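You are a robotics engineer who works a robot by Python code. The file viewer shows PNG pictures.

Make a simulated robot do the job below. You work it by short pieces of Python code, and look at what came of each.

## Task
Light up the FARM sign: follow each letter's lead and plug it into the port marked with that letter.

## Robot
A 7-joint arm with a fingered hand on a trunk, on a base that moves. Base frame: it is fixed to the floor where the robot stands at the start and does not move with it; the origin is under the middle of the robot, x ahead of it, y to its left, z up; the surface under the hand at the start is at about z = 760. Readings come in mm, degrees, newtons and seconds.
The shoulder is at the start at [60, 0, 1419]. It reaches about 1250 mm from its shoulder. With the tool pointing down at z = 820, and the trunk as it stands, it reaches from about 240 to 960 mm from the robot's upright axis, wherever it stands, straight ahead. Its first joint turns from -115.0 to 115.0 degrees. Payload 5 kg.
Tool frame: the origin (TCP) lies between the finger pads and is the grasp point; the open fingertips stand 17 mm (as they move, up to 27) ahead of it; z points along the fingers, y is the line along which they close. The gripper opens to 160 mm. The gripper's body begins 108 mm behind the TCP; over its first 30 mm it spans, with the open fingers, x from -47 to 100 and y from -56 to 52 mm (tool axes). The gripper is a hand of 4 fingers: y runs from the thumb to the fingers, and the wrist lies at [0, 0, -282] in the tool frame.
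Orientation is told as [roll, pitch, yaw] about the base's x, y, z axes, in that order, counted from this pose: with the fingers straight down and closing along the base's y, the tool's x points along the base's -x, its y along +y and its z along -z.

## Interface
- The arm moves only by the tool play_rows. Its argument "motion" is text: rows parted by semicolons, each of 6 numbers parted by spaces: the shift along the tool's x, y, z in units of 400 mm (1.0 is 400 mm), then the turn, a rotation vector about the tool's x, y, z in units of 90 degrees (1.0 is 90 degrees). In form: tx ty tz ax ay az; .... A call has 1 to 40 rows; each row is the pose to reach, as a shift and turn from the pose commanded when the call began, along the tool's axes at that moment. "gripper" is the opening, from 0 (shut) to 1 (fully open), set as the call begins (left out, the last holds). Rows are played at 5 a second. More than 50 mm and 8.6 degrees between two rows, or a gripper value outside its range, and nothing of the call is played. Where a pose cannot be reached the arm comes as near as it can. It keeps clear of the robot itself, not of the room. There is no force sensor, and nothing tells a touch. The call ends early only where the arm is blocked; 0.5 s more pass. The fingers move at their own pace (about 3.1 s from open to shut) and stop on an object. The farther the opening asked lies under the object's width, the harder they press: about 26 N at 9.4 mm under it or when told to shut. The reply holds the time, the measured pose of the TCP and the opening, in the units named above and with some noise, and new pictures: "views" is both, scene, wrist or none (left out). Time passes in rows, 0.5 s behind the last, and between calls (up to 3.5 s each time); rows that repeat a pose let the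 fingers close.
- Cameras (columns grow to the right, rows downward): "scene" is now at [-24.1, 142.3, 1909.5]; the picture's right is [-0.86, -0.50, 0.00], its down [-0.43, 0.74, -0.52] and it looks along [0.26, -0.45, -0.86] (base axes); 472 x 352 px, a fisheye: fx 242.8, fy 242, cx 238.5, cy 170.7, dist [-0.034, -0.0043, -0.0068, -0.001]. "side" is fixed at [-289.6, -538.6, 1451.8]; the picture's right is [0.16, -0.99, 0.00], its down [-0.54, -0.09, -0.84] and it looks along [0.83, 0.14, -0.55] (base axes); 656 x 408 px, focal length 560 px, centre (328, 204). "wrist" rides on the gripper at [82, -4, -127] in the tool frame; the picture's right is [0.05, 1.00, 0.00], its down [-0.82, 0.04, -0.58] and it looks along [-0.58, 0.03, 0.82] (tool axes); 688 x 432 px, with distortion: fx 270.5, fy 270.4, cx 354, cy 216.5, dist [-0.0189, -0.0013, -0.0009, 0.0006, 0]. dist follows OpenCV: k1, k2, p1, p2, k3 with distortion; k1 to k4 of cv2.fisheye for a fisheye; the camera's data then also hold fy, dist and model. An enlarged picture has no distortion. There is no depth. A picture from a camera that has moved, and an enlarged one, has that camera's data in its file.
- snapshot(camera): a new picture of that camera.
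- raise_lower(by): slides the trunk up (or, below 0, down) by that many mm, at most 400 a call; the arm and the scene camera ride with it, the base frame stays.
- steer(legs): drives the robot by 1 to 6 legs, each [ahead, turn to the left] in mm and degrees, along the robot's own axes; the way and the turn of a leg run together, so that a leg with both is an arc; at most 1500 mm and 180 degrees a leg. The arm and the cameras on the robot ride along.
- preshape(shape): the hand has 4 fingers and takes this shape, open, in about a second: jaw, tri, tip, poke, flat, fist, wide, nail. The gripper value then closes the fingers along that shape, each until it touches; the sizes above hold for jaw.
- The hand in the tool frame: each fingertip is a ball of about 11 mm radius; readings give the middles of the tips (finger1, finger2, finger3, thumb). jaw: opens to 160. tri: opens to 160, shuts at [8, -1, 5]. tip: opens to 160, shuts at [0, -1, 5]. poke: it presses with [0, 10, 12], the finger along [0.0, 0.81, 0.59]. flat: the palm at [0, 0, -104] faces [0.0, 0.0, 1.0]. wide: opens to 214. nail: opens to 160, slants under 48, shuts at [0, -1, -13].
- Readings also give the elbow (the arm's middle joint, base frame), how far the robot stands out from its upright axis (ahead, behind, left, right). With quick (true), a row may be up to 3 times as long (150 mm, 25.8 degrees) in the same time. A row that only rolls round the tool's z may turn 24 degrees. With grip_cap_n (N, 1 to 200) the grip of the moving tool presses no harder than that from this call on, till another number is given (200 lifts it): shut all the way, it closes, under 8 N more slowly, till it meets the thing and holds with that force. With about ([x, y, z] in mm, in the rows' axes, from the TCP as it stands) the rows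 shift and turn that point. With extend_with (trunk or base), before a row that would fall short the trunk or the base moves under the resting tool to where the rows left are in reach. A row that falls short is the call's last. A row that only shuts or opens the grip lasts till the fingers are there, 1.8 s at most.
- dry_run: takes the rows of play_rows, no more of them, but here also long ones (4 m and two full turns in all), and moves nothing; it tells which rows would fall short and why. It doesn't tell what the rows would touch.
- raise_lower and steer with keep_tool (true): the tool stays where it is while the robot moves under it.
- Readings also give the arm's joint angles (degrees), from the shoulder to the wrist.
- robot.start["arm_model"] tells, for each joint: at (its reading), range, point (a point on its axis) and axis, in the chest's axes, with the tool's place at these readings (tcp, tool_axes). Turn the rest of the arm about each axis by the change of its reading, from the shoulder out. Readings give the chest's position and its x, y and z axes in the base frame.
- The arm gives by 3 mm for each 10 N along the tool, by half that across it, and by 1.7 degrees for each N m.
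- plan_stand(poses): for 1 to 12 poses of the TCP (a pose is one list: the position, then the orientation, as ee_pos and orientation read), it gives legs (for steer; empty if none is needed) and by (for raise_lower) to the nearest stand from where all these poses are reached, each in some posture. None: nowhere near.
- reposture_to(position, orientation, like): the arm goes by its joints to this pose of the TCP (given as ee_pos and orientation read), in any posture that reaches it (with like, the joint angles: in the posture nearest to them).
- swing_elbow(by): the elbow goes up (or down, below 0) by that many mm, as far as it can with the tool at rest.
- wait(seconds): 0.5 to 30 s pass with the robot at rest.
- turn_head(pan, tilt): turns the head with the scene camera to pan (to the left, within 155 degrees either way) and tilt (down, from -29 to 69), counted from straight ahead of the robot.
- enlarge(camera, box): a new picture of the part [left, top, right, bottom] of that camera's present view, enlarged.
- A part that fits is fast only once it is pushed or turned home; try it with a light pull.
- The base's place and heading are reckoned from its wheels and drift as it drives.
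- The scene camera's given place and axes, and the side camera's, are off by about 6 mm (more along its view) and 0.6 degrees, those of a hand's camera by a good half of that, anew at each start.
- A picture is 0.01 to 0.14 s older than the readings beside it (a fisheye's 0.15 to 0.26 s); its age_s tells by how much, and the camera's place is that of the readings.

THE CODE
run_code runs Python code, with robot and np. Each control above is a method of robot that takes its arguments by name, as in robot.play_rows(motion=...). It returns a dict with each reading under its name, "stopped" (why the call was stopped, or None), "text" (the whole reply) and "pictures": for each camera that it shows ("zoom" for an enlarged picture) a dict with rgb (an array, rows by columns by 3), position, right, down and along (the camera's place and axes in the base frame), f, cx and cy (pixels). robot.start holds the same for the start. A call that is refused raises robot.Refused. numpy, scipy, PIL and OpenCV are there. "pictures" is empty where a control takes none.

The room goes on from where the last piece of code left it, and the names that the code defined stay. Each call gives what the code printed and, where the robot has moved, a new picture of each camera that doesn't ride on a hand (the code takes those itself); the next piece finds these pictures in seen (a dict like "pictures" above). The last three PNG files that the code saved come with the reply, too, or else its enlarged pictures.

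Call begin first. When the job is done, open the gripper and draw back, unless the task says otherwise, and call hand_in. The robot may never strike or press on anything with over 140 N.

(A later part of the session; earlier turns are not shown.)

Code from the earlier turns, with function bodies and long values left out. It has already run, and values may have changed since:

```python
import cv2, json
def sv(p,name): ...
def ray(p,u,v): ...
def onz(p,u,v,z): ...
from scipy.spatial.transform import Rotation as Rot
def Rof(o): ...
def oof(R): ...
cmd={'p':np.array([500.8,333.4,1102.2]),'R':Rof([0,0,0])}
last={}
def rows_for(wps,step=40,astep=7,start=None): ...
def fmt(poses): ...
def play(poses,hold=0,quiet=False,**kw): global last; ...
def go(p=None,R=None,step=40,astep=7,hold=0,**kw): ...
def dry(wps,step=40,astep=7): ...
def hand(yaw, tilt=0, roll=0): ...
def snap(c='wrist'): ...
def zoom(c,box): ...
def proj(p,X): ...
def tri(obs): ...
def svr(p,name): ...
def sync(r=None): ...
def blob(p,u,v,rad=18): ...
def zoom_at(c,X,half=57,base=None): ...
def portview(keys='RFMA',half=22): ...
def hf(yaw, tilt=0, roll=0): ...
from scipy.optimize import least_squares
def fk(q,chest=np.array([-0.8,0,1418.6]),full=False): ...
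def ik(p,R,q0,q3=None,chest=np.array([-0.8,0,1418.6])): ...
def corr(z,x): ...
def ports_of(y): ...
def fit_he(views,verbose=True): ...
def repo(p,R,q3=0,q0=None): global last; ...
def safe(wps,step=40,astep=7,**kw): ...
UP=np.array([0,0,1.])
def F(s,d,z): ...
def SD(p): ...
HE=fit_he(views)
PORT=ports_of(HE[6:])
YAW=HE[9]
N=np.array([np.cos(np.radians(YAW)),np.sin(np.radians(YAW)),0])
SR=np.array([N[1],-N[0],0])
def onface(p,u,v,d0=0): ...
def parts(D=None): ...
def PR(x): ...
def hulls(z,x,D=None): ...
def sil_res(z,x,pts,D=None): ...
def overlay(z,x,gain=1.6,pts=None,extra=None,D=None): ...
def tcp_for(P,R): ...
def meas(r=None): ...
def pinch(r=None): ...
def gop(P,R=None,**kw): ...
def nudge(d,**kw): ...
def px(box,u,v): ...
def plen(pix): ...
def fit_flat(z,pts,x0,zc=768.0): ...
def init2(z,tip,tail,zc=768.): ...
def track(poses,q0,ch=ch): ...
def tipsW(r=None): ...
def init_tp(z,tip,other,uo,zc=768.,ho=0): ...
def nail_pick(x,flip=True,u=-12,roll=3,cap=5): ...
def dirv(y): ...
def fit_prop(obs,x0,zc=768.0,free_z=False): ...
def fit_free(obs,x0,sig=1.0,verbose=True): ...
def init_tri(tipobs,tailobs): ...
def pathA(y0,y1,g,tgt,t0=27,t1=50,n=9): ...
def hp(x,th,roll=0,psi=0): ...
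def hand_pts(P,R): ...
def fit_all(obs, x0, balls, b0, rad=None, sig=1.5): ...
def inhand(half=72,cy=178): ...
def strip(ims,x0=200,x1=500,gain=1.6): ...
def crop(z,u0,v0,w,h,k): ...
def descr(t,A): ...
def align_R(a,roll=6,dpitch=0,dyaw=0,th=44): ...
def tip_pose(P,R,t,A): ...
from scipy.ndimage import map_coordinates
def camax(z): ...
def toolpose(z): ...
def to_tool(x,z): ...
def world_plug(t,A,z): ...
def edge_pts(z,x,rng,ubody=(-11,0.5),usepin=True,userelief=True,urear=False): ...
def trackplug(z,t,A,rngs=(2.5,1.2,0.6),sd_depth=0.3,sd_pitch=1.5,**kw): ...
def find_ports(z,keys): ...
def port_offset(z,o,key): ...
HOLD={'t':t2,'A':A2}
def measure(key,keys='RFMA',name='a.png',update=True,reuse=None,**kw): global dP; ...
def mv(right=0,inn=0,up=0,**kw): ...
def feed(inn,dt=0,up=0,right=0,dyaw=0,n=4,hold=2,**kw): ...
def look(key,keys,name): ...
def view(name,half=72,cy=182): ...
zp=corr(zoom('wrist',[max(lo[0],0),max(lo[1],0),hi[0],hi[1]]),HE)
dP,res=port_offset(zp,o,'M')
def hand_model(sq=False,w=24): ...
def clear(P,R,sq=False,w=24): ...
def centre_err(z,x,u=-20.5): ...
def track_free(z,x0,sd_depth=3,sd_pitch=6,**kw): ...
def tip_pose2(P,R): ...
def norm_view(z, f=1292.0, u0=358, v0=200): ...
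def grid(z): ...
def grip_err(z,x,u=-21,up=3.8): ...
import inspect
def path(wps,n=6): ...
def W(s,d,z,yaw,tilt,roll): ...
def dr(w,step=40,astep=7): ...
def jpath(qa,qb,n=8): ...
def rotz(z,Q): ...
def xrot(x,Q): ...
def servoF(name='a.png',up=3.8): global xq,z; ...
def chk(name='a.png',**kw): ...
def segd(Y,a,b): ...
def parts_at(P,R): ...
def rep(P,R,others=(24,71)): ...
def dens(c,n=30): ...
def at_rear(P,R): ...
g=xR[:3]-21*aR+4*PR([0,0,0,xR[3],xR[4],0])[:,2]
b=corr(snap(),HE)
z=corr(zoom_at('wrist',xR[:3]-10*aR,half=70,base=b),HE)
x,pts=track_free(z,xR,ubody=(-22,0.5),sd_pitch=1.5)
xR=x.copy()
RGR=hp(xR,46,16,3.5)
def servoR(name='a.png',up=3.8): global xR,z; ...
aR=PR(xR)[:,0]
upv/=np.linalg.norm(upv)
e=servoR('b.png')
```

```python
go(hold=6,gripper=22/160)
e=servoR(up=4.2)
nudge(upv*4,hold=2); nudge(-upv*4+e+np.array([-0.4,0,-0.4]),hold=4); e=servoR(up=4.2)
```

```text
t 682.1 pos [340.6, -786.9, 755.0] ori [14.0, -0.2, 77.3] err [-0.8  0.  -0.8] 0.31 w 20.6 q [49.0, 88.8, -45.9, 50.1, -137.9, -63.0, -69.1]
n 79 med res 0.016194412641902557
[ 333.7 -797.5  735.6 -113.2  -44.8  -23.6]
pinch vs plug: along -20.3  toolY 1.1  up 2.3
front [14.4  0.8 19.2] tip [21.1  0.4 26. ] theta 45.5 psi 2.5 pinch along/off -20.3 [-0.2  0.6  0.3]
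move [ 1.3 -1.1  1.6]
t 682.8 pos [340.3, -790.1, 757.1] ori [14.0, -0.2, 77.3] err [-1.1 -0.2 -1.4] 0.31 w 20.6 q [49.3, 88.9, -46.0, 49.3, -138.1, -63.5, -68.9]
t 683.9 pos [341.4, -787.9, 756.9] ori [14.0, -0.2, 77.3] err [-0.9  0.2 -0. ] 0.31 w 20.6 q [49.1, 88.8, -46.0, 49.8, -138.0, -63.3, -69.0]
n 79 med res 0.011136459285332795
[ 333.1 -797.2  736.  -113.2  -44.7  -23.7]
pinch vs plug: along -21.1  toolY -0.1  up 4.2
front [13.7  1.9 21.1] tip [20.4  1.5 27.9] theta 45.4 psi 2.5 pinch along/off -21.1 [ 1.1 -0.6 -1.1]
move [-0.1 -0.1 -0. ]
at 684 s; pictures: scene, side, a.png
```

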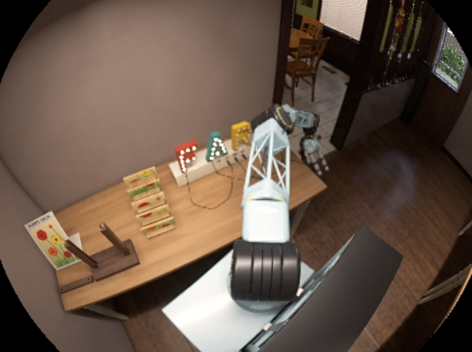

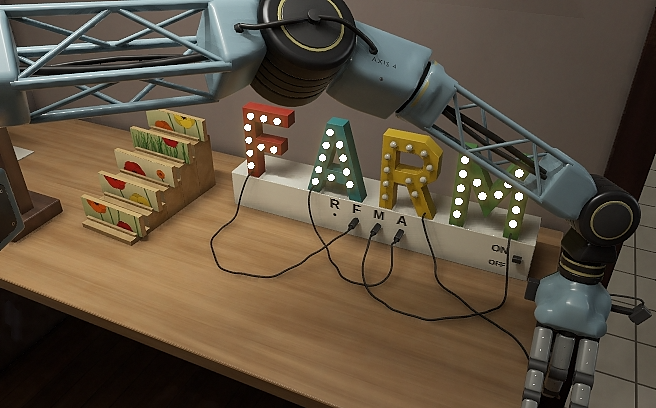

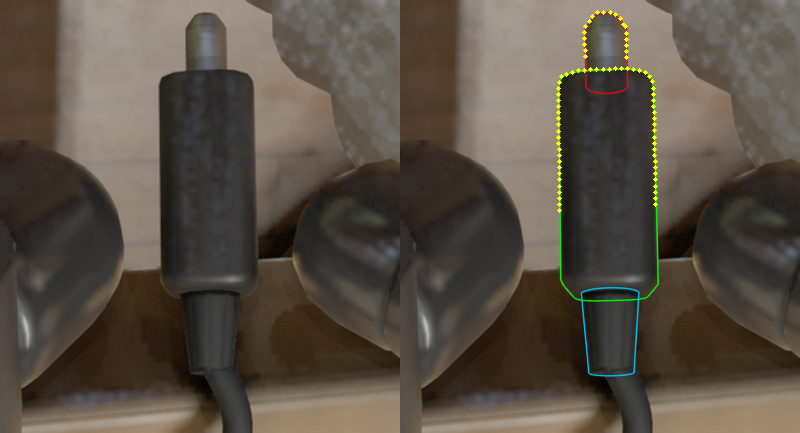

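```python
go(hold=7,gripper=0,grip_cap_n=5)
e=servoR('b.png'); HOLD['t'],HOLD['A']=to_tool(xR,z)
RI=align_R(HOLD['A'][:,0],roll=17,dpitch=0.5,dyaw=1,th=47)
wl=[W(388,211,785,256,2,13),W(375,210,815,248,8,10)]
wt=[W(315,230,830,215,12,8),W(215,270,840,165,16,6),W(120,280,850,115,28,6),W(30,250,855,65,42,8),W(-50,190,850,20,46,12),(tip_pose2(PORT['R']-110*N+45*UP,RI),RI)]
r=dr(wl+wt+[(tip_pose2(PORT['R']+10*N,RI),RI)])
safe(wl,step=10,astep=4,hold=2); t_,A_=chk()
```

```text
t 686.1 pos [341.5, -787.9, 756.9] ori [14.0, -0.2, 77.3] err [-0.8  0.2 -0. ] 0.31 w 7.8 q [49.1, 88.8, -46.0, 49.7, -138.0, -63.3, -68.9]
n 73 med res 0.013336815340261005
[ 335.2 -796.7  735.2 -111.5  -46.9  -22.1]
pinch vs plug: along -21.1  toolY 1.3  up 4.5
front [12.8 -0.1 21.6] tip [19.3 -0.8 28.6] theta 47.1 psi 4.2 pinch along/off -21.0 [ 1.4  0.8 -1.3]
move [ 1.3  0.3 -0.8]
49 would fall short: row 26, 27, 28, 29, 30, 31, 32, 33, 34, 35, 36, 37, 38, 39, 40 (row 26: joint 5, 7 at its end (1 is at the shoulder); short by 2.0 mm and 73.0 degrees; another posture of the arm reaches the last pose; with extend_with the robot looks for a place from which the rows are in reach)
fingertips at the last pose, as now bent (base frame): [[627.0, -488.0, 862.0], [642.0, -407.0, 810.0], [585.0, -486.0, 819.0], [651.0, -379.0, 802.0]]
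t 688.2 pos [345.5, -776.8, 818.7] ori [10.3, 7.9, 69.6] err [-0.8 -0.7 -0.8] 0.27 w 7.7 q [42.2, 80.0, -47.4, 66.4, -135.4, -53.2, -65.8]
n 87 med res 0.035781643997600615
front [13.2 -0.  22. ] tip [20.  -0.7 28.6] theta 44.5 psi 4.2 pinch along/off -21.4 [ 2.   0.7 -2. ]
at 688 s; pictures: scene, side, b.png, a.png
```

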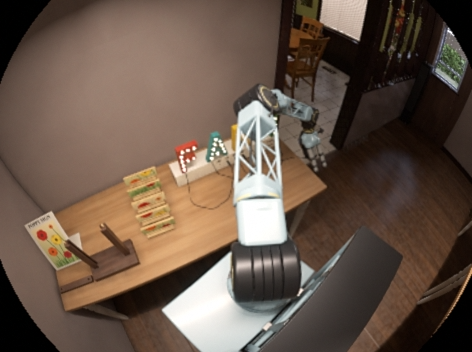

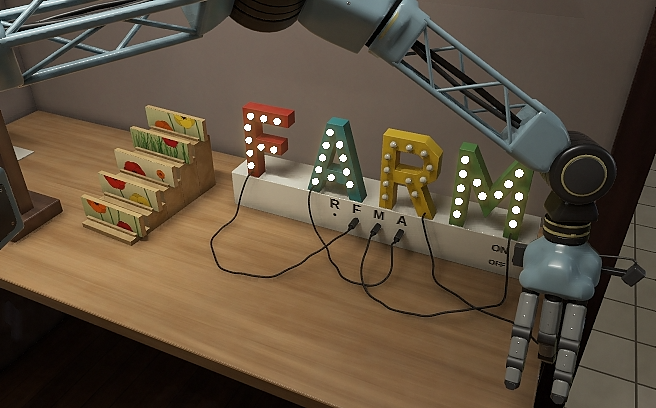

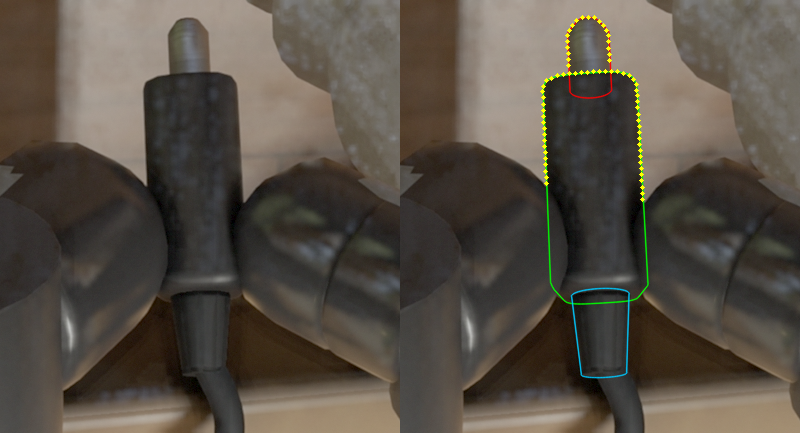

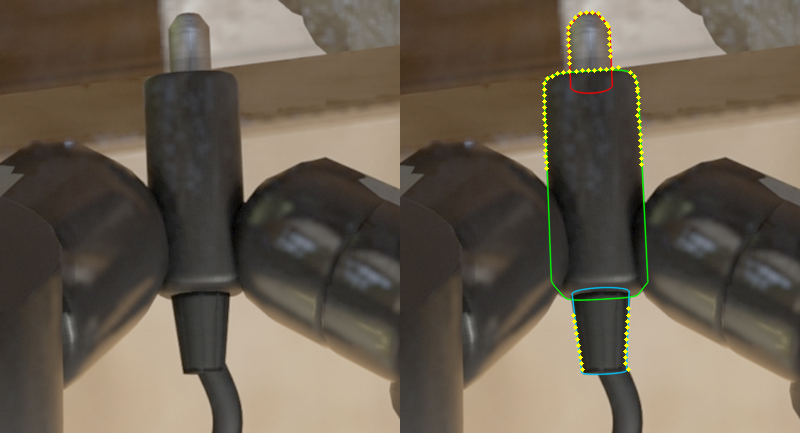

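```python
HOLD['t'],HOLD['A']=t_,A_
ch=np.array(last['chest position']); qn=np.array(last['joint angles'])
fin=[(tip_pose2(PORT['R']-110*N+45*UP,RI),RI),(tip_pose2(PORT['R']+10*N,RI),RI)]
V={'a':wt[:-1],
 'b':[W(315,230,830,215,0,8),W(215,270,840,165,-5,6),W(120,280,850,115,15,6),W(30,250,855,65,40,8),W(-50,190,850,20,46,12)],
 'c':[W(300,240,830,225,0,10),W(200,280,840,190,-10,10),W(110,290,850,140,0,8),W(40,270,855,90,25,6),W(-20,220,855,45,42,8),W(-55,180,850,10,46,12)]}
for k,v in V.items():
    print(k); print(track(path([(cmd['p'],cmd['R'])]+v+fin,4),qn,ch)[3::4].astype(int)); dr(v+fin)
```

```text
a
[[  37   76  -47   76 -136  -53  -34]
 [  33   72  -47   88 -134  -58   11]
 [  33   73  -47   91 -128  -75   52]
 [  33   74  -47  103 -102  -88   77]
 [  17   76  -47  128  -55  -92   92]
 [ -12   82  -47  136   -7  -72  128]
 [ -12   84  -47  120   -8  -57  131]]
46 would fall short: row 26, 27, 28, 29, 30, 31, 32, 33, 34, 35, 36, 37, 38, 39, 40 (row 26: joint 5, 7 at its end (1 is at the shoulder); short by 2.0 mm and 72.0 degrees; another posture of the arm reaches the last pose; with extend_with the robot looks for a place from which the rows are in reach)
fingertips at the last pose, as now bent (base frame): [[626.0, -488.0, 862.0], [642.0, -407.0, 809.0], [585.0, -486.0, 818.0], [651.0, -378.0, 801.0]]
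b
[[  42   76  -47   74 -126  -61  -43]
 [  36   68  -47  100 -107  -54  -16]
 [  30   68  -47  102 -118  -61   45]
 [  33   73  -47  104 -101  -86   77]
 [  17   76  -47  128  -55  -92   92]
 [ -12   82  -47  136   -7  -72  128]
 [ -12   84  -47  120   -8  -57  131]]
47 would fall short: row 27, 28, 29, 30, 31, 32, 33, 34, 35, 36, 37, 38, 39, 40 (row 27: joint 5, 7 at its end (1 is at the shoulder); short by 5.0 mm and 66.0 degrees; another posture of the arm reaches the last pose; with extend_with the robot looks for a place from which the rows are in reach)
fingertips at the last pose, as now bent (base frame): [[626.0, -488.0, 862.0], [642.0, -407.0, 809.0], [585.0, -486.0, 818.0], [651.0, -378.0, 801.0]]
c
[[  40   76  -47   76 -128  -60  -52]
 [  38   69  -47   97 -109  -62  -39]
 [  27   64  -47  113 -103  -51    5]
 [  27   68  -47  107 -112  -70   64]
 [  27   72  -47  116  -84  -87   84]
 [  12   77  -47  131  -44  -91  100]
 [ -13   82  -47  136   -7  -72  128]
 [ -12   84  -47  120   -8  -57  131]]
47 would fall short: row 27, 28, 29, 30, 31, 32, 33, 34, 35, 36, 37, 38, 39, 40 (row 27: joint 5, 7 at its end (1 is at the shoulder); short by 3.0 mm and 62.0 degrees; another posture of the arm reaches the last pose; with extend_with the robot looks for a place from which the rows are in reach)
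fingertips at the last pose, as now bent (base frame): [[626.0, -488.0, 862.0], [642.0, -407.0, 809.0], [585.0, -486.0, 818.0], [651.0, -378.0, 801.0]]
at 688 s; pictures: scene, side
```

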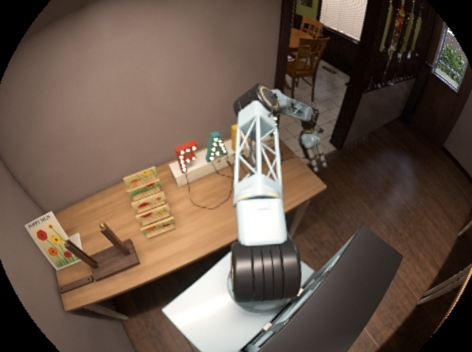

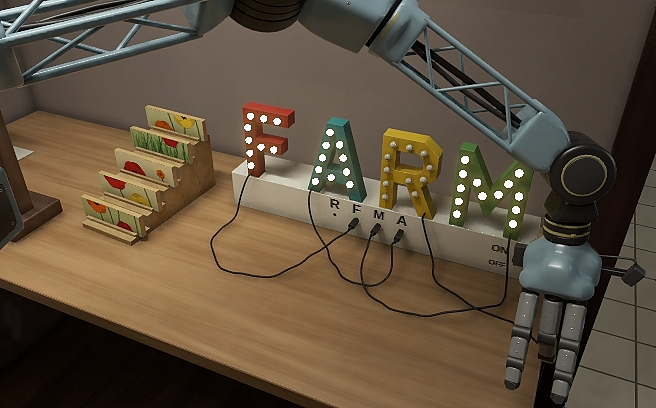

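```python
v=V['b']
safe(v[:3],step=20,astep=5,hold=2); t_,A_=chk()
r=dr(v[3:]+fin); sv(snap(),'b.png')
```

```text
t 694.7 pos [341.4, -513.6, 854.8] ori [6.1, 15.1, -63.5] err [-0.5 -0.1  0.2] 0.23 w 7.2 q [26.0, 72.0, -53.7, 101.8, -112.9, -66.2, 41.9]
n 76 med res 0.03503109146146917
front [13.4 -0.2 22. ] tip [20.3 -1.  28.5] theta 43.4 psi 4.9 pinch along/off -21.6 [ 2.2  0.7 -2.3]
25 every row is in reach
fingertips at the last pose, as now bent (base frame): [[626.0, -488.0, 862.0], [642.0, -407.0, 809.0], [585.0, -486.0, 818.0], [651.0, -378.0, 801.0]]
at 695 s; pictures: scene, side, a.png, b.png
```

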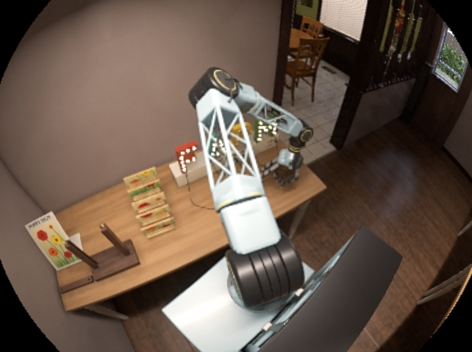

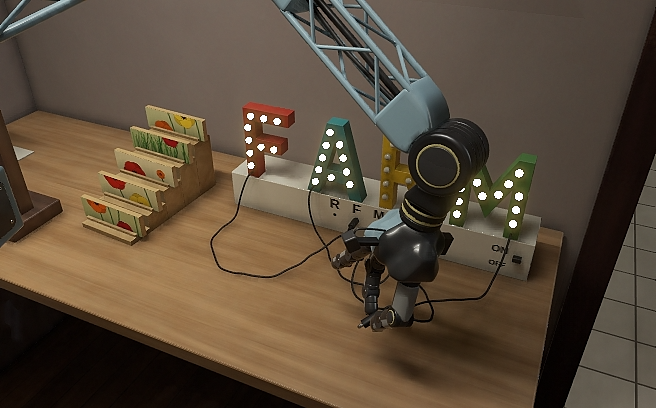

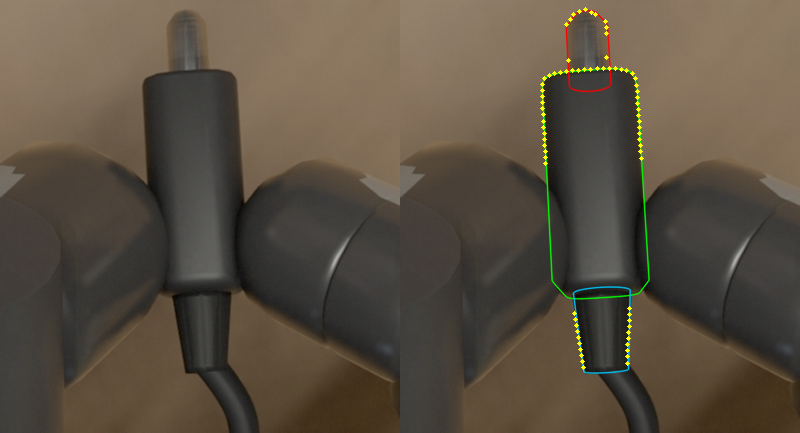

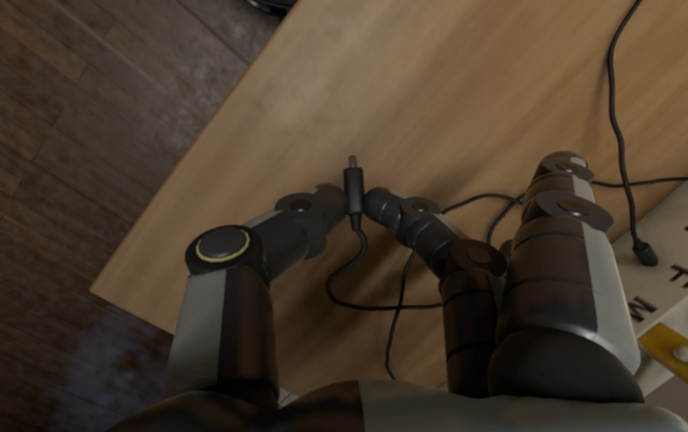

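```python
HOLD['t'],HOLD['A']=t_,A_
safe([W(50,235,845,70,38,8)],step=20,astep=5,hold=1); t_,A_=chk(); HOLD['t'],HOLD['A']=t_,A_
sv(snap(),'b.png')
```

```text
t 697.3 pos [403.6, -457.0, 848.7] ori [10.0, 37.7, -103.6] err [1.3 0.6 0.1] 0.31 w 6.8 q [33.9, 73.6, -46.1, 98.7, -104.6, -84.4, 77.1]
n 84 med res 0.03155124388687923
front [13.5 -0.2 22. ] tip [20.4 -0.9 28.5] theta 43.1 psi 4.2 pinch along/off -21.6 [ 2.2  0.9 -2.3]
at 697 s; pictures: scene, side, a.png, b.png
```

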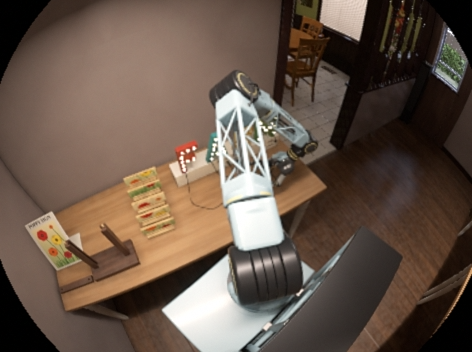

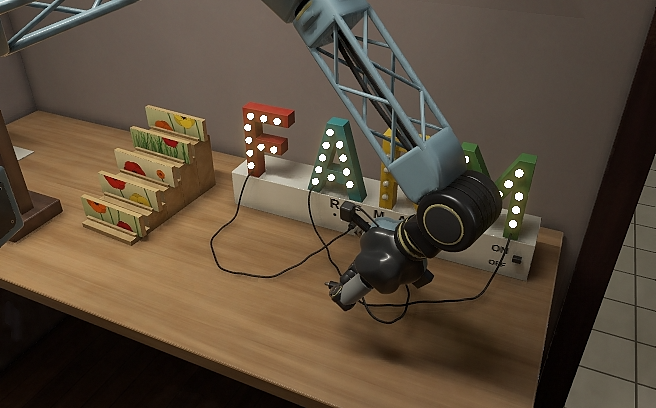

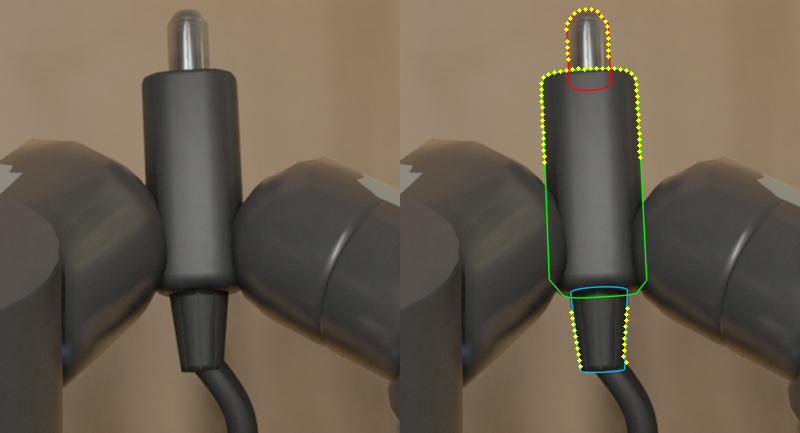

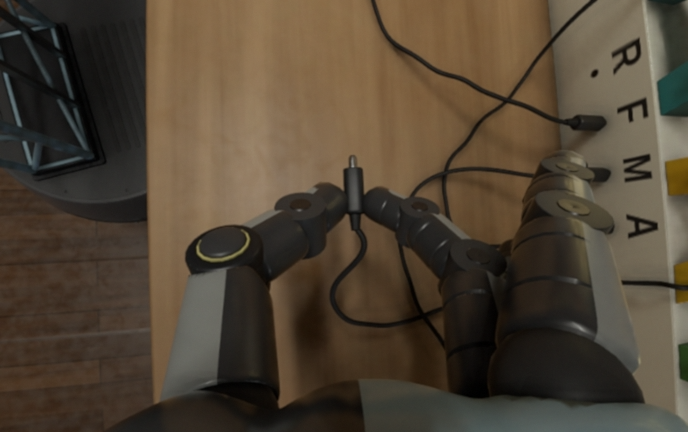

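```python
RI=align_R(HOLD['A'][:,0],roll=17,dpitch=0.5,dyaw=1,th=47)
safe([W(-20,185,842,25,44,12),(tip_pose2(PORT['R']-90*N+35*UP,RI),RI)],step=15,astep=5,hold=2); t_,A_=chk(); HOLD['t'],HOLD['A']=t_,A_
sv(snap(),'b.png'); RI=align_R(HOLD['A'][:,0],roll=17,dpitch=0.5,dyaw=1,th=47); rep(PORT['R']+9.5*N,RI,others=(-24,24,71))
```

```text
t 701.6 pos [545.4, -365.4, 845.7] ori [23.3, 42.5, 175.1] err [-0.5  0.1 -0.6] 0.07 w 6.7 q [15.5, 61.1, -20.7, 133.2, -4.6, -59.1, 89.9]
n 83 med res 0.025002450850908027
front [14.1 -0.2 22.1] tip [21.3 -0.9 28.3] theta 40.5 psi 4.1 pinch along/off -22.0 [ 2.6  1.  -2.9]
thumb [(-24, np.float64(44.2), np.float64(48.0)), (24, np.float64(92.2), np.float64(95.9)), (71, np.float64(139.2), np.float64(142.8))] box 8.5 minz 793.0 min d 8.0
f2 [(-24, np.float64(15.5), np.float64(17.6)), (24, np.float64(51.4), np.float64(53.9)), (71, np.float64(95.3), np.float64(98.2))] box 12.0 minz 802.0 min d 12.0
idleR [(-24, np.float64(42.1), np.float64(32.2)), (24, np.float64(17.2), np.float64(9.7)), (71, np.float64(40.4), np.float64(38.5))] box 44.9 minz 810.0 min d 45.0
idleF [(-24, np.float64(52.0), np.float64(55.5)), (24, np.float64(40.4), np.float64(46.5)), (71, np.float64(61.3), np.float64(67.0))] box 4.7 minz 849.0 min d -0.0
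at 702 s; pictures: scene, side, a.png, b.png
```

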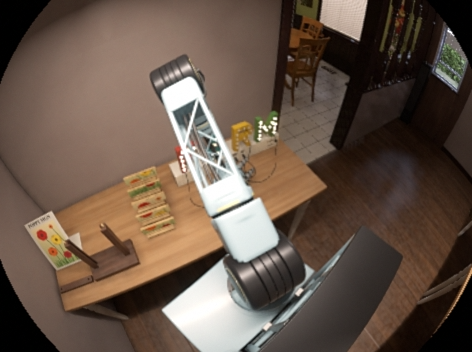

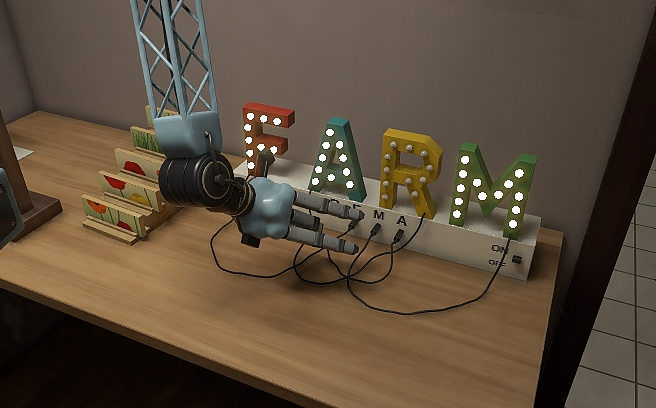

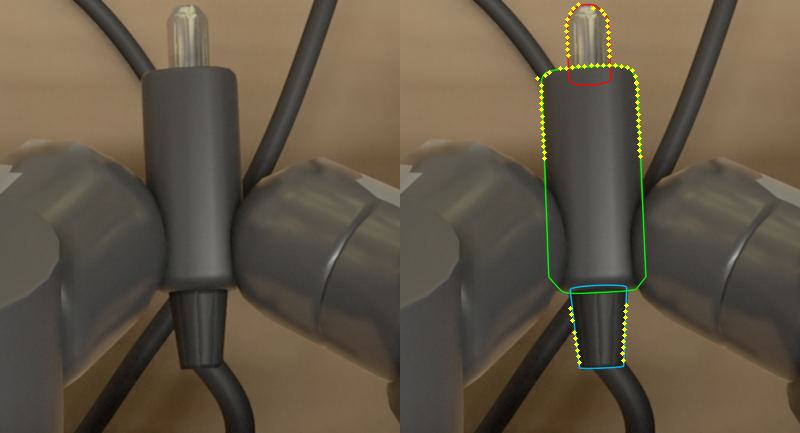

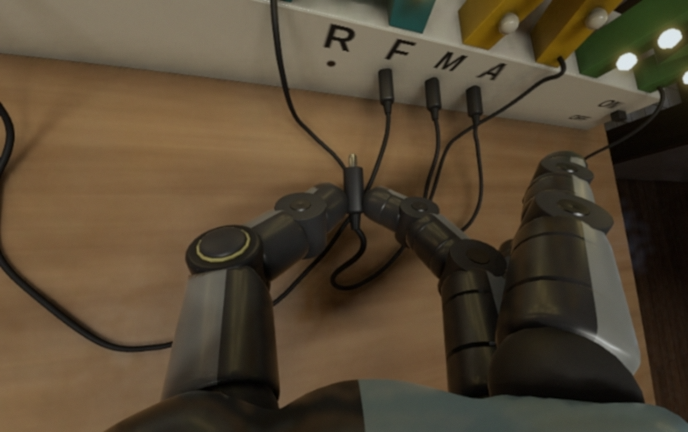

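```python
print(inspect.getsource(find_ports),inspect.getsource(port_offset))
safe([(tip_pose2(PORT['R']-45*N+15*UP,RI),RI),(tip_pose2(PORT['R']-18*N+2*UP,RI),RI)],step=12,hold=3)
t_,A_=chk(); HOLD['t'],HOLD['A']=t_,A_
sv(overlay(zp,None,extra=[PORT[k] for k in 'RFMA']),'b.png'); b=corr(snap(),HE); sv(overlay(b,None,extra=[PORT[k] for k in 'RFMA']),'c.png')
```

```text
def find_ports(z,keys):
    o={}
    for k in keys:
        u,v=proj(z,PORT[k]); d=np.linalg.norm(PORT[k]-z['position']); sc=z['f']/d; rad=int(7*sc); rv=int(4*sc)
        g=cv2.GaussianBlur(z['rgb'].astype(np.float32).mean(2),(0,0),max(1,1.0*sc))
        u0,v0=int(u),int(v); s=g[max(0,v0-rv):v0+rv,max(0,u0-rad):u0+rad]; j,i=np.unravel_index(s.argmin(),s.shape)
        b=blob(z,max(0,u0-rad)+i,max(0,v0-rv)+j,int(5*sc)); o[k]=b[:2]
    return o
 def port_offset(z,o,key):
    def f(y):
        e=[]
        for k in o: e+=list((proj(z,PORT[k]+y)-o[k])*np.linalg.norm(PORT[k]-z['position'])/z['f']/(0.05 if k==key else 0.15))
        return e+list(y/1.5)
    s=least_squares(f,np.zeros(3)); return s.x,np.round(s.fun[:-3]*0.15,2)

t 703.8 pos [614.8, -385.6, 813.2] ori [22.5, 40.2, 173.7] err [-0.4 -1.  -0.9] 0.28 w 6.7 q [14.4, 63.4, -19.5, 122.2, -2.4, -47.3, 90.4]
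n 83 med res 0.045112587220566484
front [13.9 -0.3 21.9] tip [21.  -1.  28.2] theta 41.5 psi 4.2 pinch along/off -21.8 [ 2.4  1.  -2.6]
at 704 s; pictures: scene, side, a.png, b.png, c.png
```

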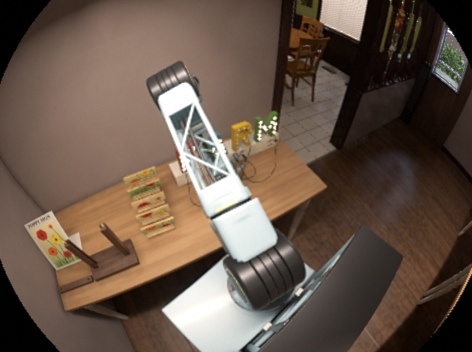

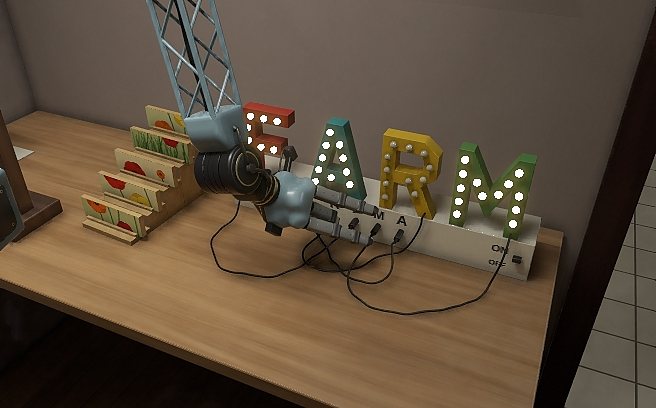

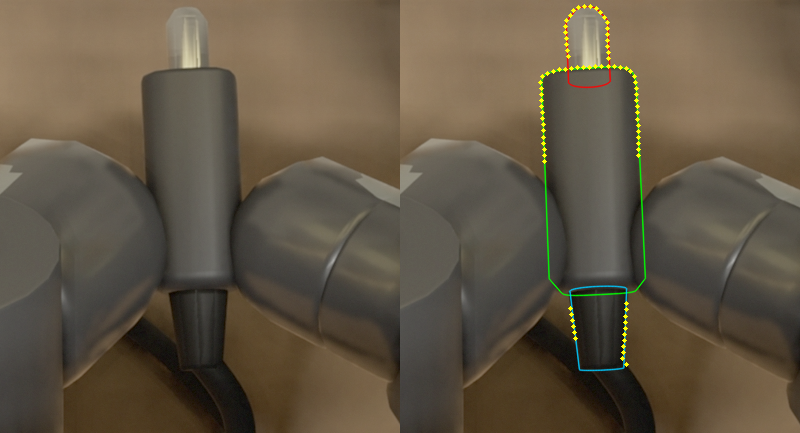

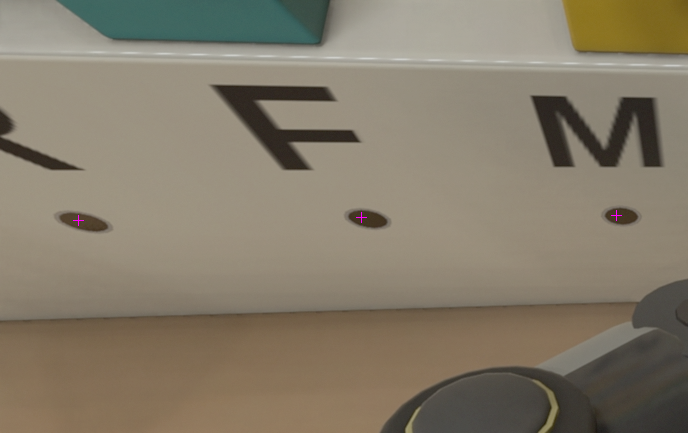

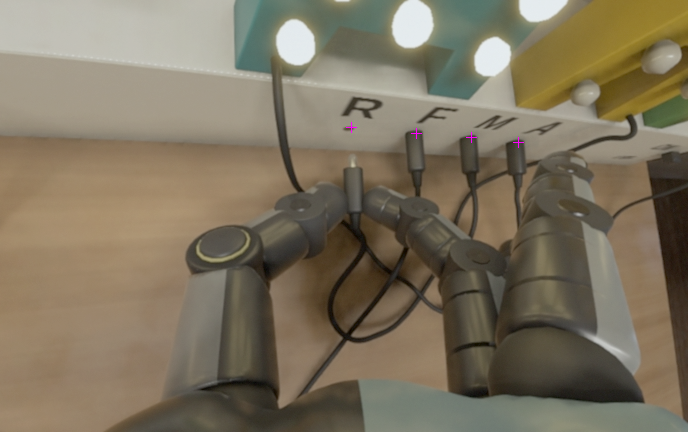

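```python
ZOLD=zp; o_=find_ports(ZOLD,'RFM'); dOLD,res=port_offset(ZOLD,o_,'R'); print(dOLD,res)
ss,zz=np.meshgrid(np.arange(-40,40,0.4),np.arange(815,840,0.4)); GP=np.array([F(s_,0,z_) for s_,z_ in zip(ss.ravel(),zz.ravel())])
def samp(z,y,blur):
    g_=cv2.GaussianBlur(z['rgb'].astype(np.float32).mean(2),(0,0),0.7); uv=proj(z,GP+y)
    v=map_coordinates(g_,[uv[:,1],uv[:,0]],order=1,mode='nearest').reshape(ss.shape); v=cv2.GaussianBlur(v,(0,0),blur)
    return (v-v.mean())/v.std()
def labelfit(z):
    o=find_ports(z,'R')['R']; y=np.zeros(3); k=np.linalg.norm(PORT['R']-z['position'])/z['f']
    for bl in (6,3,1.5):
        T_=samp(ZOLD,dOLD,bl)
        f=lambda y: np.r_[(samp(z,y,bl)-T_).ravel()*0.3,(proj(z,PORT['R']+y)-o)*k/0.1]
        s=least_squares(f,y,diff_step=None,x_scale=1.0,jac=lambda y: np.stack([(f(y+e_*0.1)-f(y-e_*0.1))/0.2 for e_ in np.eye(3)],1)); y=s.x
    return y,s.fun[-2:]*0.1,np.vstack([T_,samp(z,y,1.5)])
def measureR(name='a.png',update=True,**kw):
    global dP
    b=corr(snap(),HE); uv=proj(b,[PORT['R'],F(-71,0,842),F(42,0,842),F(42,0,803)]); lo=uv.min(0)-[20,10]; hi=uv.max(0)+[8,10]
    z=corr(zoom('wrist',[lo[0],max(lo[1],0),hi[0],hi[1]]),HE)
    dP,res,im=labelfit(z); d1,_=port_offset(z,find_ports(z,'R'),'R')
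    h=inhand(half=72,cy=182); sh=h['position']-z['position']
    x,pts=trackplug(h,HOLD['t'],HOLD['A'],**kw); t,A=to_tool(x,h); descr(t,A)
    if update: HOLD['t'],HOLD['A']=t,A
    Pk=PORT['R']+dP+sh; tip=x[:3]+PR(x)[:,0]*9.5; e=Pk-tip
    print('res',res.round(2),'dP',dP.round(1),'prior-only',d1.round(1),'| to port: right',(e@SR).round(1),'in',(e@N).round(1),'up',e[2].round(1),'yaw err',round((x[3]-YAW+180)%360-180,1),'pitch',x[4].round(1))
    sv(np.hstack([overlay(h,None)[:,190:520],overlay(h,x,extra=[Pk,tip])[:,190:520]]),name)
    sv(cv2.resize(np.clip(128+im*40,0,255).astype(np.uint8),None,fx=2,fy=2),'c.png')
    return np.array([e@SR,e@N,e[2]])
e=measureR(sd_pitch=3,sd_depth=1)
```

```text
[-0.36245509 -0.82615825 -0.53856491] [ 0.   -0.1  -0.02  0.15  0.01  0.25]
n 80 med res 0.04501091030372048
front [13.9 -0.3 21.9] tip [21.  -1.  28.2] theta 41.5 psi 4.2 pinch along/off -21.8 [ 2.3  1.  -2.5]
res [ 0.05 -0.32] dP [ 0.8  0.8 -2.7] prior-only [-0.2  1.8 -0.9] | to port: right 0.1 in 19.2 up -4.4 yaw err -1.4 pitch -0.3
at 704 s; pictures: a.png, c.png
```

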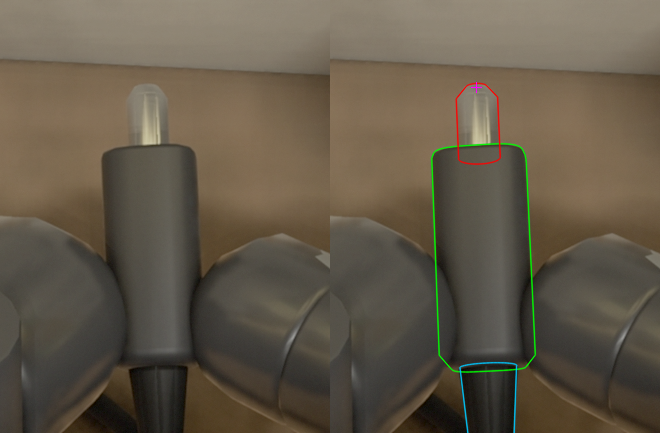

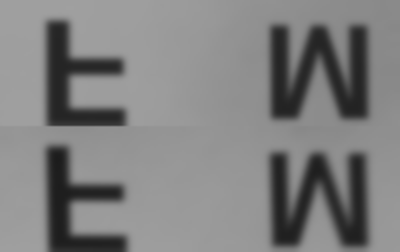

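```python
def labelfit(z,sdr=0.25):
    o=find_ports(z,'R')['R']; y=np.zeros(6); k=np.linalg.norm(PORT['R']-z['position'])/z['f']
    g_=cv2.GaussianBlur(z['rgb'].astype(np.float32).mean(2),(0,0),0.7)
    def S_(y,bl):
        X=(GP-PORT['R'])@Rot.from_rotvec(y[3:],degrees=True).as_matrix().T+PORT['R']+y[:3]; uv=proj(z,X)
        v=map_coordinates(g_,[uv[:,1],uv[:,0]],order=1,mode='nearest').reshape(ss.shape); v=cv2.GaussianBlur(v,(0,0),bl); return (v-v.mean())/v.std()
    for bl in (6,3,1.5):
        T_=samp(ZOLD,dOLD,bl)
        f=lambda y: np.r_[(S_(y,bl)-T_).ravel()*0.3,(proj(z,PORT['R']+y[:3])-o)*k/0.07,y[3:]/sdr]
        s=least_squares(f,y,jac=lambda y: np.stack([(f(y+e_*0.05)-f(y-e_*0.05))/0.1 for e_ in np.eye(6)],1)); y=s.x
    print('rot',y[3:].round(2))
    return y[:3],s.fun[-5:-3]*0.07,np.vstack([T_,S_(y,1.5)])
e=measureR(sd_pitch=3,sd_depth=1)
mv(e[0],e[1]-6,e[2]+0.5,step=4,hold=3)
e=measureR(sd_pitch=3,sd_depth=1)
```

```text
rot [-0.    0.    0.26]
n 80 med res 0.04650881310673513
front [13.9 -0.3 21.9] tip [21.  -1.  28.2] theta 41.7 psi 4.2 pinch along/off -21.7 [ 2.3  1.  -2.4]
res [-0.01 -0.04] dP [ 0.4  1.2 -2.2] prior-only [-0.2  1.8 -0.9] | to port: right -0.1 in 18.8 up -3.9 yaw err -1.5 pitch -0.4
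t 705.3 pos [627.6, -387.6, 810.7] ori [22.5, 40.2, 173.7] err [ 0.   0.3 -0. ] 0.28 w 6.7 q [13.8, 64.0, -19.9, 120.4, -2.4, -46.0, 91.1]
rot [-0.   -0.04  0.27]
n 76 med res 0.045938710182909334
front [13.9 -0.3 21.8] tip [20.9 -1.  28.2] theta 42.1 psi 4.2 pinch along/off -21.7 [ 2.2  1.  -2.3]
res [-0.01 -0.05] dP [ 0.1  0.4 -1.9] prior-only [-0.3  1.  -0.5] | to port: right -0.2 in 6.4 up -1.2 yaw err -1.6 pitch -0.9
at 705 s; pictures: scene, side, a.png, c.png
```

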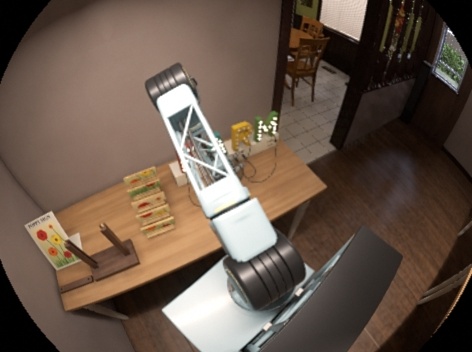

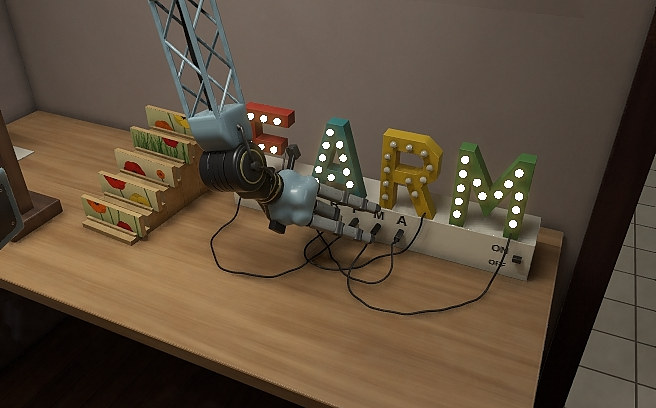

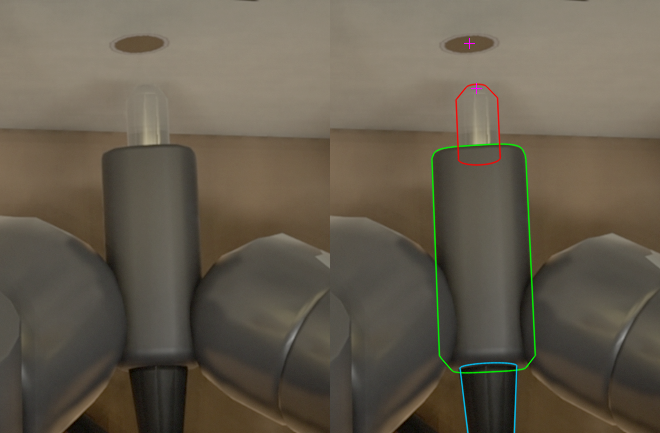

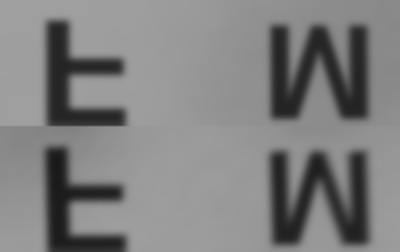

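```python
mv(e[0]+0.2,e[1]-1.2,-1.4,step=2,hold=3)
e=measureR(sd_pitch=2,sd_depth=0.5)
```

```text
t 706.6 pos [632.3, -389.3, 810.2] ori [22.5, 40.2, 173.7] err [-0.3 -0.   0.9] 0.28 w 6.7 q [13.8, 64.3, -19.8, 119.6, -2.2, -45.4, 91.0]
rot [-0.01  0.09  0.47]
n 81 med res 0.04886616880033182
front [13.9 -0.3 21.9] tip [21.  -1.1 28.2] theta 41.6 psi 4.3 pinch along/off -21.7 [ 2.3  1.  -2.5]
res [-0.02 -0.12] dP [ 0.1  1.6 -2. ] prior-only [-0.3  2.1 -1. ] | to port: right -0.0 in 0.5 up 0.8 yaw err -1.2 pitch -0.4
at 707 s; pictures: scene, side, a.png, c.png
```

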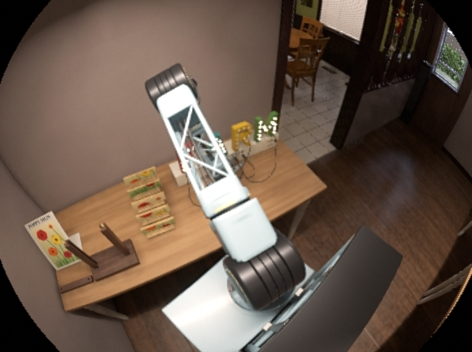

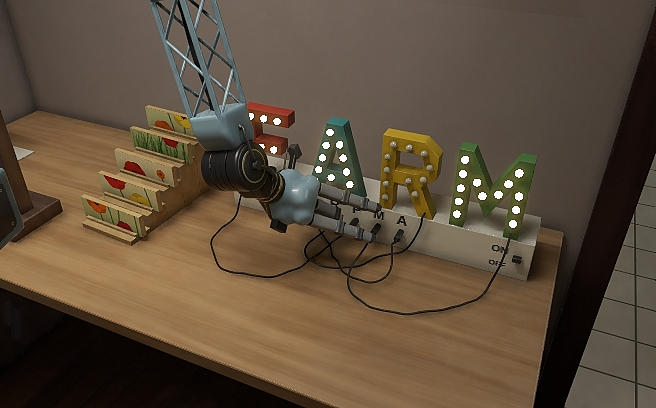

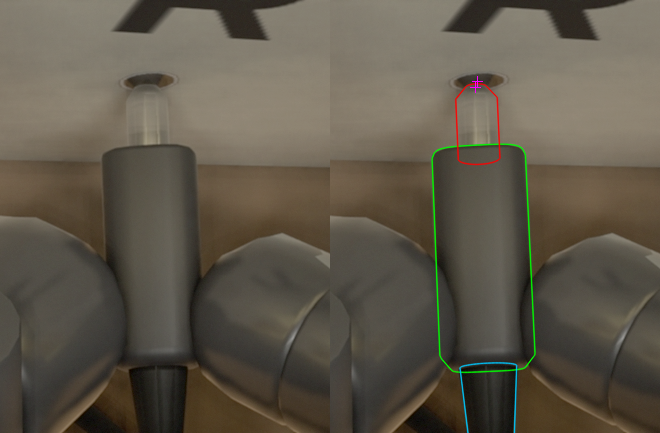

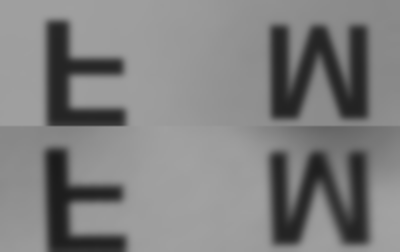

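```python
ims=[view('')]
mv(0,3.0,0.2,step=1.0,hold=3); ims.append(view(''))
sv(np.hstack(ims),'a.png')
```

```text
t 708.1 pos [634.9, -390.0, 808.1] ori [22.5, 40.2, 173.7] err [-0.6  0.1 -1.4] 0.28 w 6.7 q [13.7, 64.3, -19.7, 119.4, -2.0, -45.1, 91.0]
at 708 s; pictures: scene, side, a.png
```

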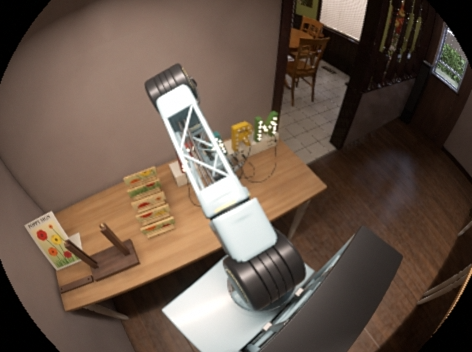

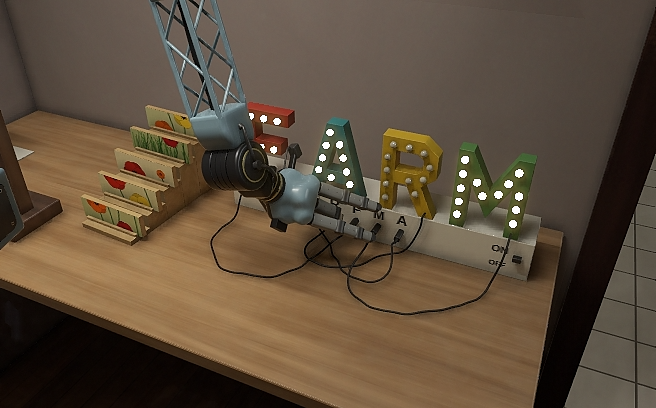

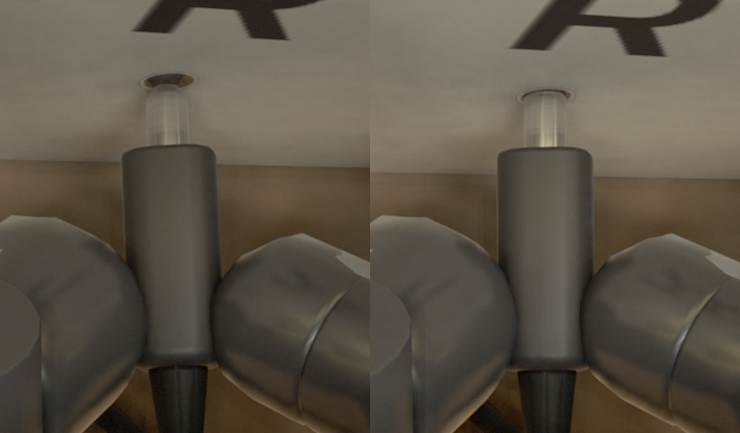

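```python
ims=[]
feed(2.5,dt=5); ims.append(view(''))
feed(2,dt=5,grip_cap_n=10); ims.append(view(''))
sv(np.hstack(ims),'a.png')
```

```text
t 709.4 pos [637.5, -389.5, 809.3] ori [24.3, 44.7, 176.4] err [-0.1  1.2  0.1] 0.22 w 7.1 q [14.6, 66.0, -19.4, 120.0, -2.2, -52.6, 90.8]
t 710.7 pos [638.0, -390.2, 810.2] ori [26.8, 48.8, 179.8] err [-1.2  1.   1.3] 0.37 w 7.4 q [15.2, 68.3, -19.2, 120.2, -1.7, -59.9, 90.4]
at 711 s; pictures: scene, side, a.png
```

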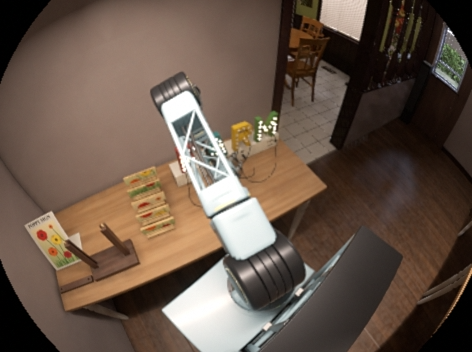

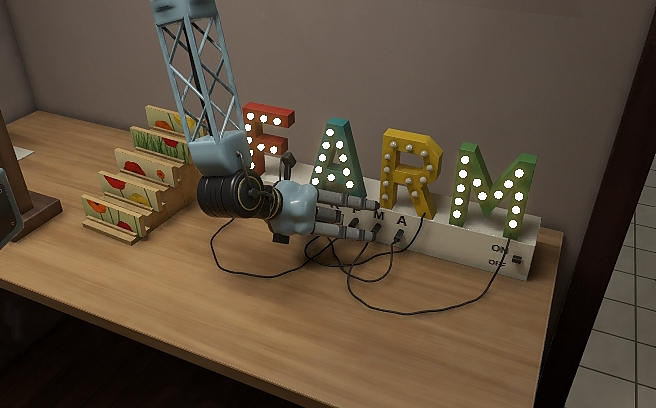

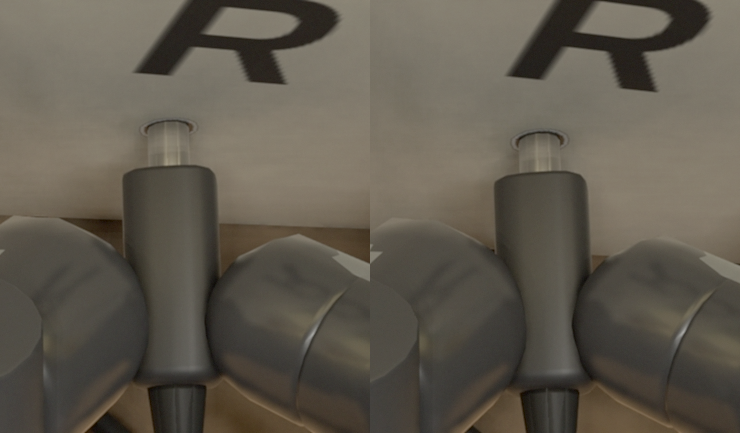

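```python
ims=[]
feed(2.0,dt=3,dyaw=1.5,grip_cap_n=15); ims.append(view(''))
feed(2.5,dt=2,dyaw=1,grip_cap_n=18); ims.append(view(''))
sv(np.hstack(ims),'a.png')
```

```text
t 712.0 pos [638.5, -391.6, 808.5] ori [28.2, 51.5, -179.8] err [-2.5  0.1 -0.1] 0.36 w 7.4 q [15.3, 69.6, -18.6, 120.2, 0.3, -63.6, 90.4]
t 713.3 pos [638.6, -392.2, 806.6] ori [29.4, 53.1, -179.0] err [-4.7  0.1 -1.9] 0.48 w 7.3 q [15.5, 70.5, -18.3, 120.0, 1.3, -66.0, 90.4]
at 713 s; pictures: scene, side, a.png
```

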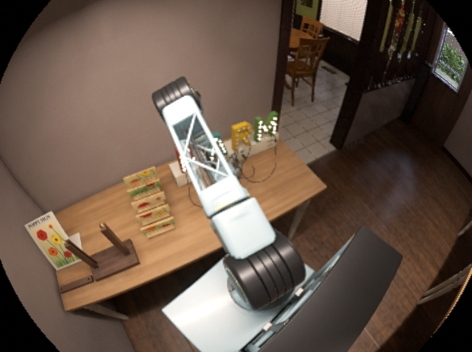

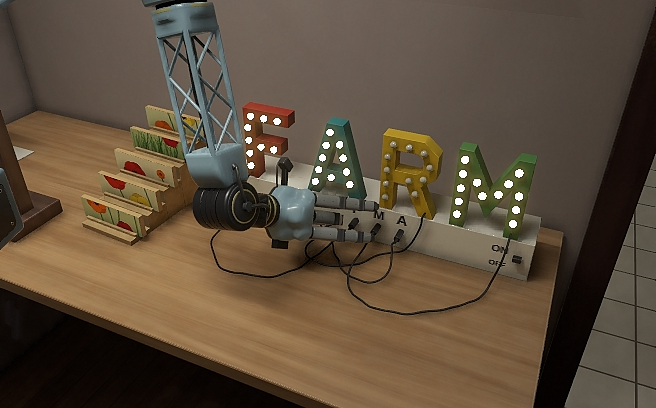

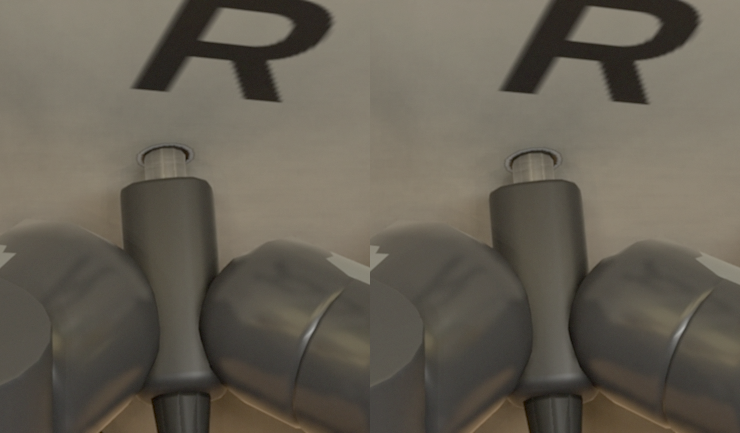

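```python
E_=[]
for i in range(4):
    r=robot.wait(seconds=0.5); E_.append(np.array(r['ee_pos'])-cmd['p'])
print(np.round(E_,1),np.mean(E_,0).round(1),r['fingertips'],r['grip_width'])
b=corr(snap(),HE); uv=proj(b,[PORT['R'],F(-71,0,842),F(42,0,842),F(42,0,803)]); lo=uv.min(0)-[20,10]; hi=uv.max(0)+[8,10]
z=corr(zoom('wrist',[lo[0],max(lo[1],0),hi[0],hi[1]]),HE); sv(overlay(z,None),'b.png')
h=inhand(half=72,cy=198); sv(overlay(h,None),'a.png')
zs=zoom('side',[290,190,400,270]); sv(overlay(zs,None),'c.png')
```

```text
[[-4.7  0.2 -1.9]
 [-4.7  0.2 -1.9]
 [-4.7  0.1 -1.9]
 [-4.7  0.1 -1.9]] [-4.7  0.1 -1.9] [[29.3, 101.8, 2.5], [-0.2, 11.2, 5.9], [-29.9, 96.5, 3.8], [-0.1, -16.0, 3.0]] 7.3
at 715 s; pictures: scene, side, b.png, a.png, c.png
```

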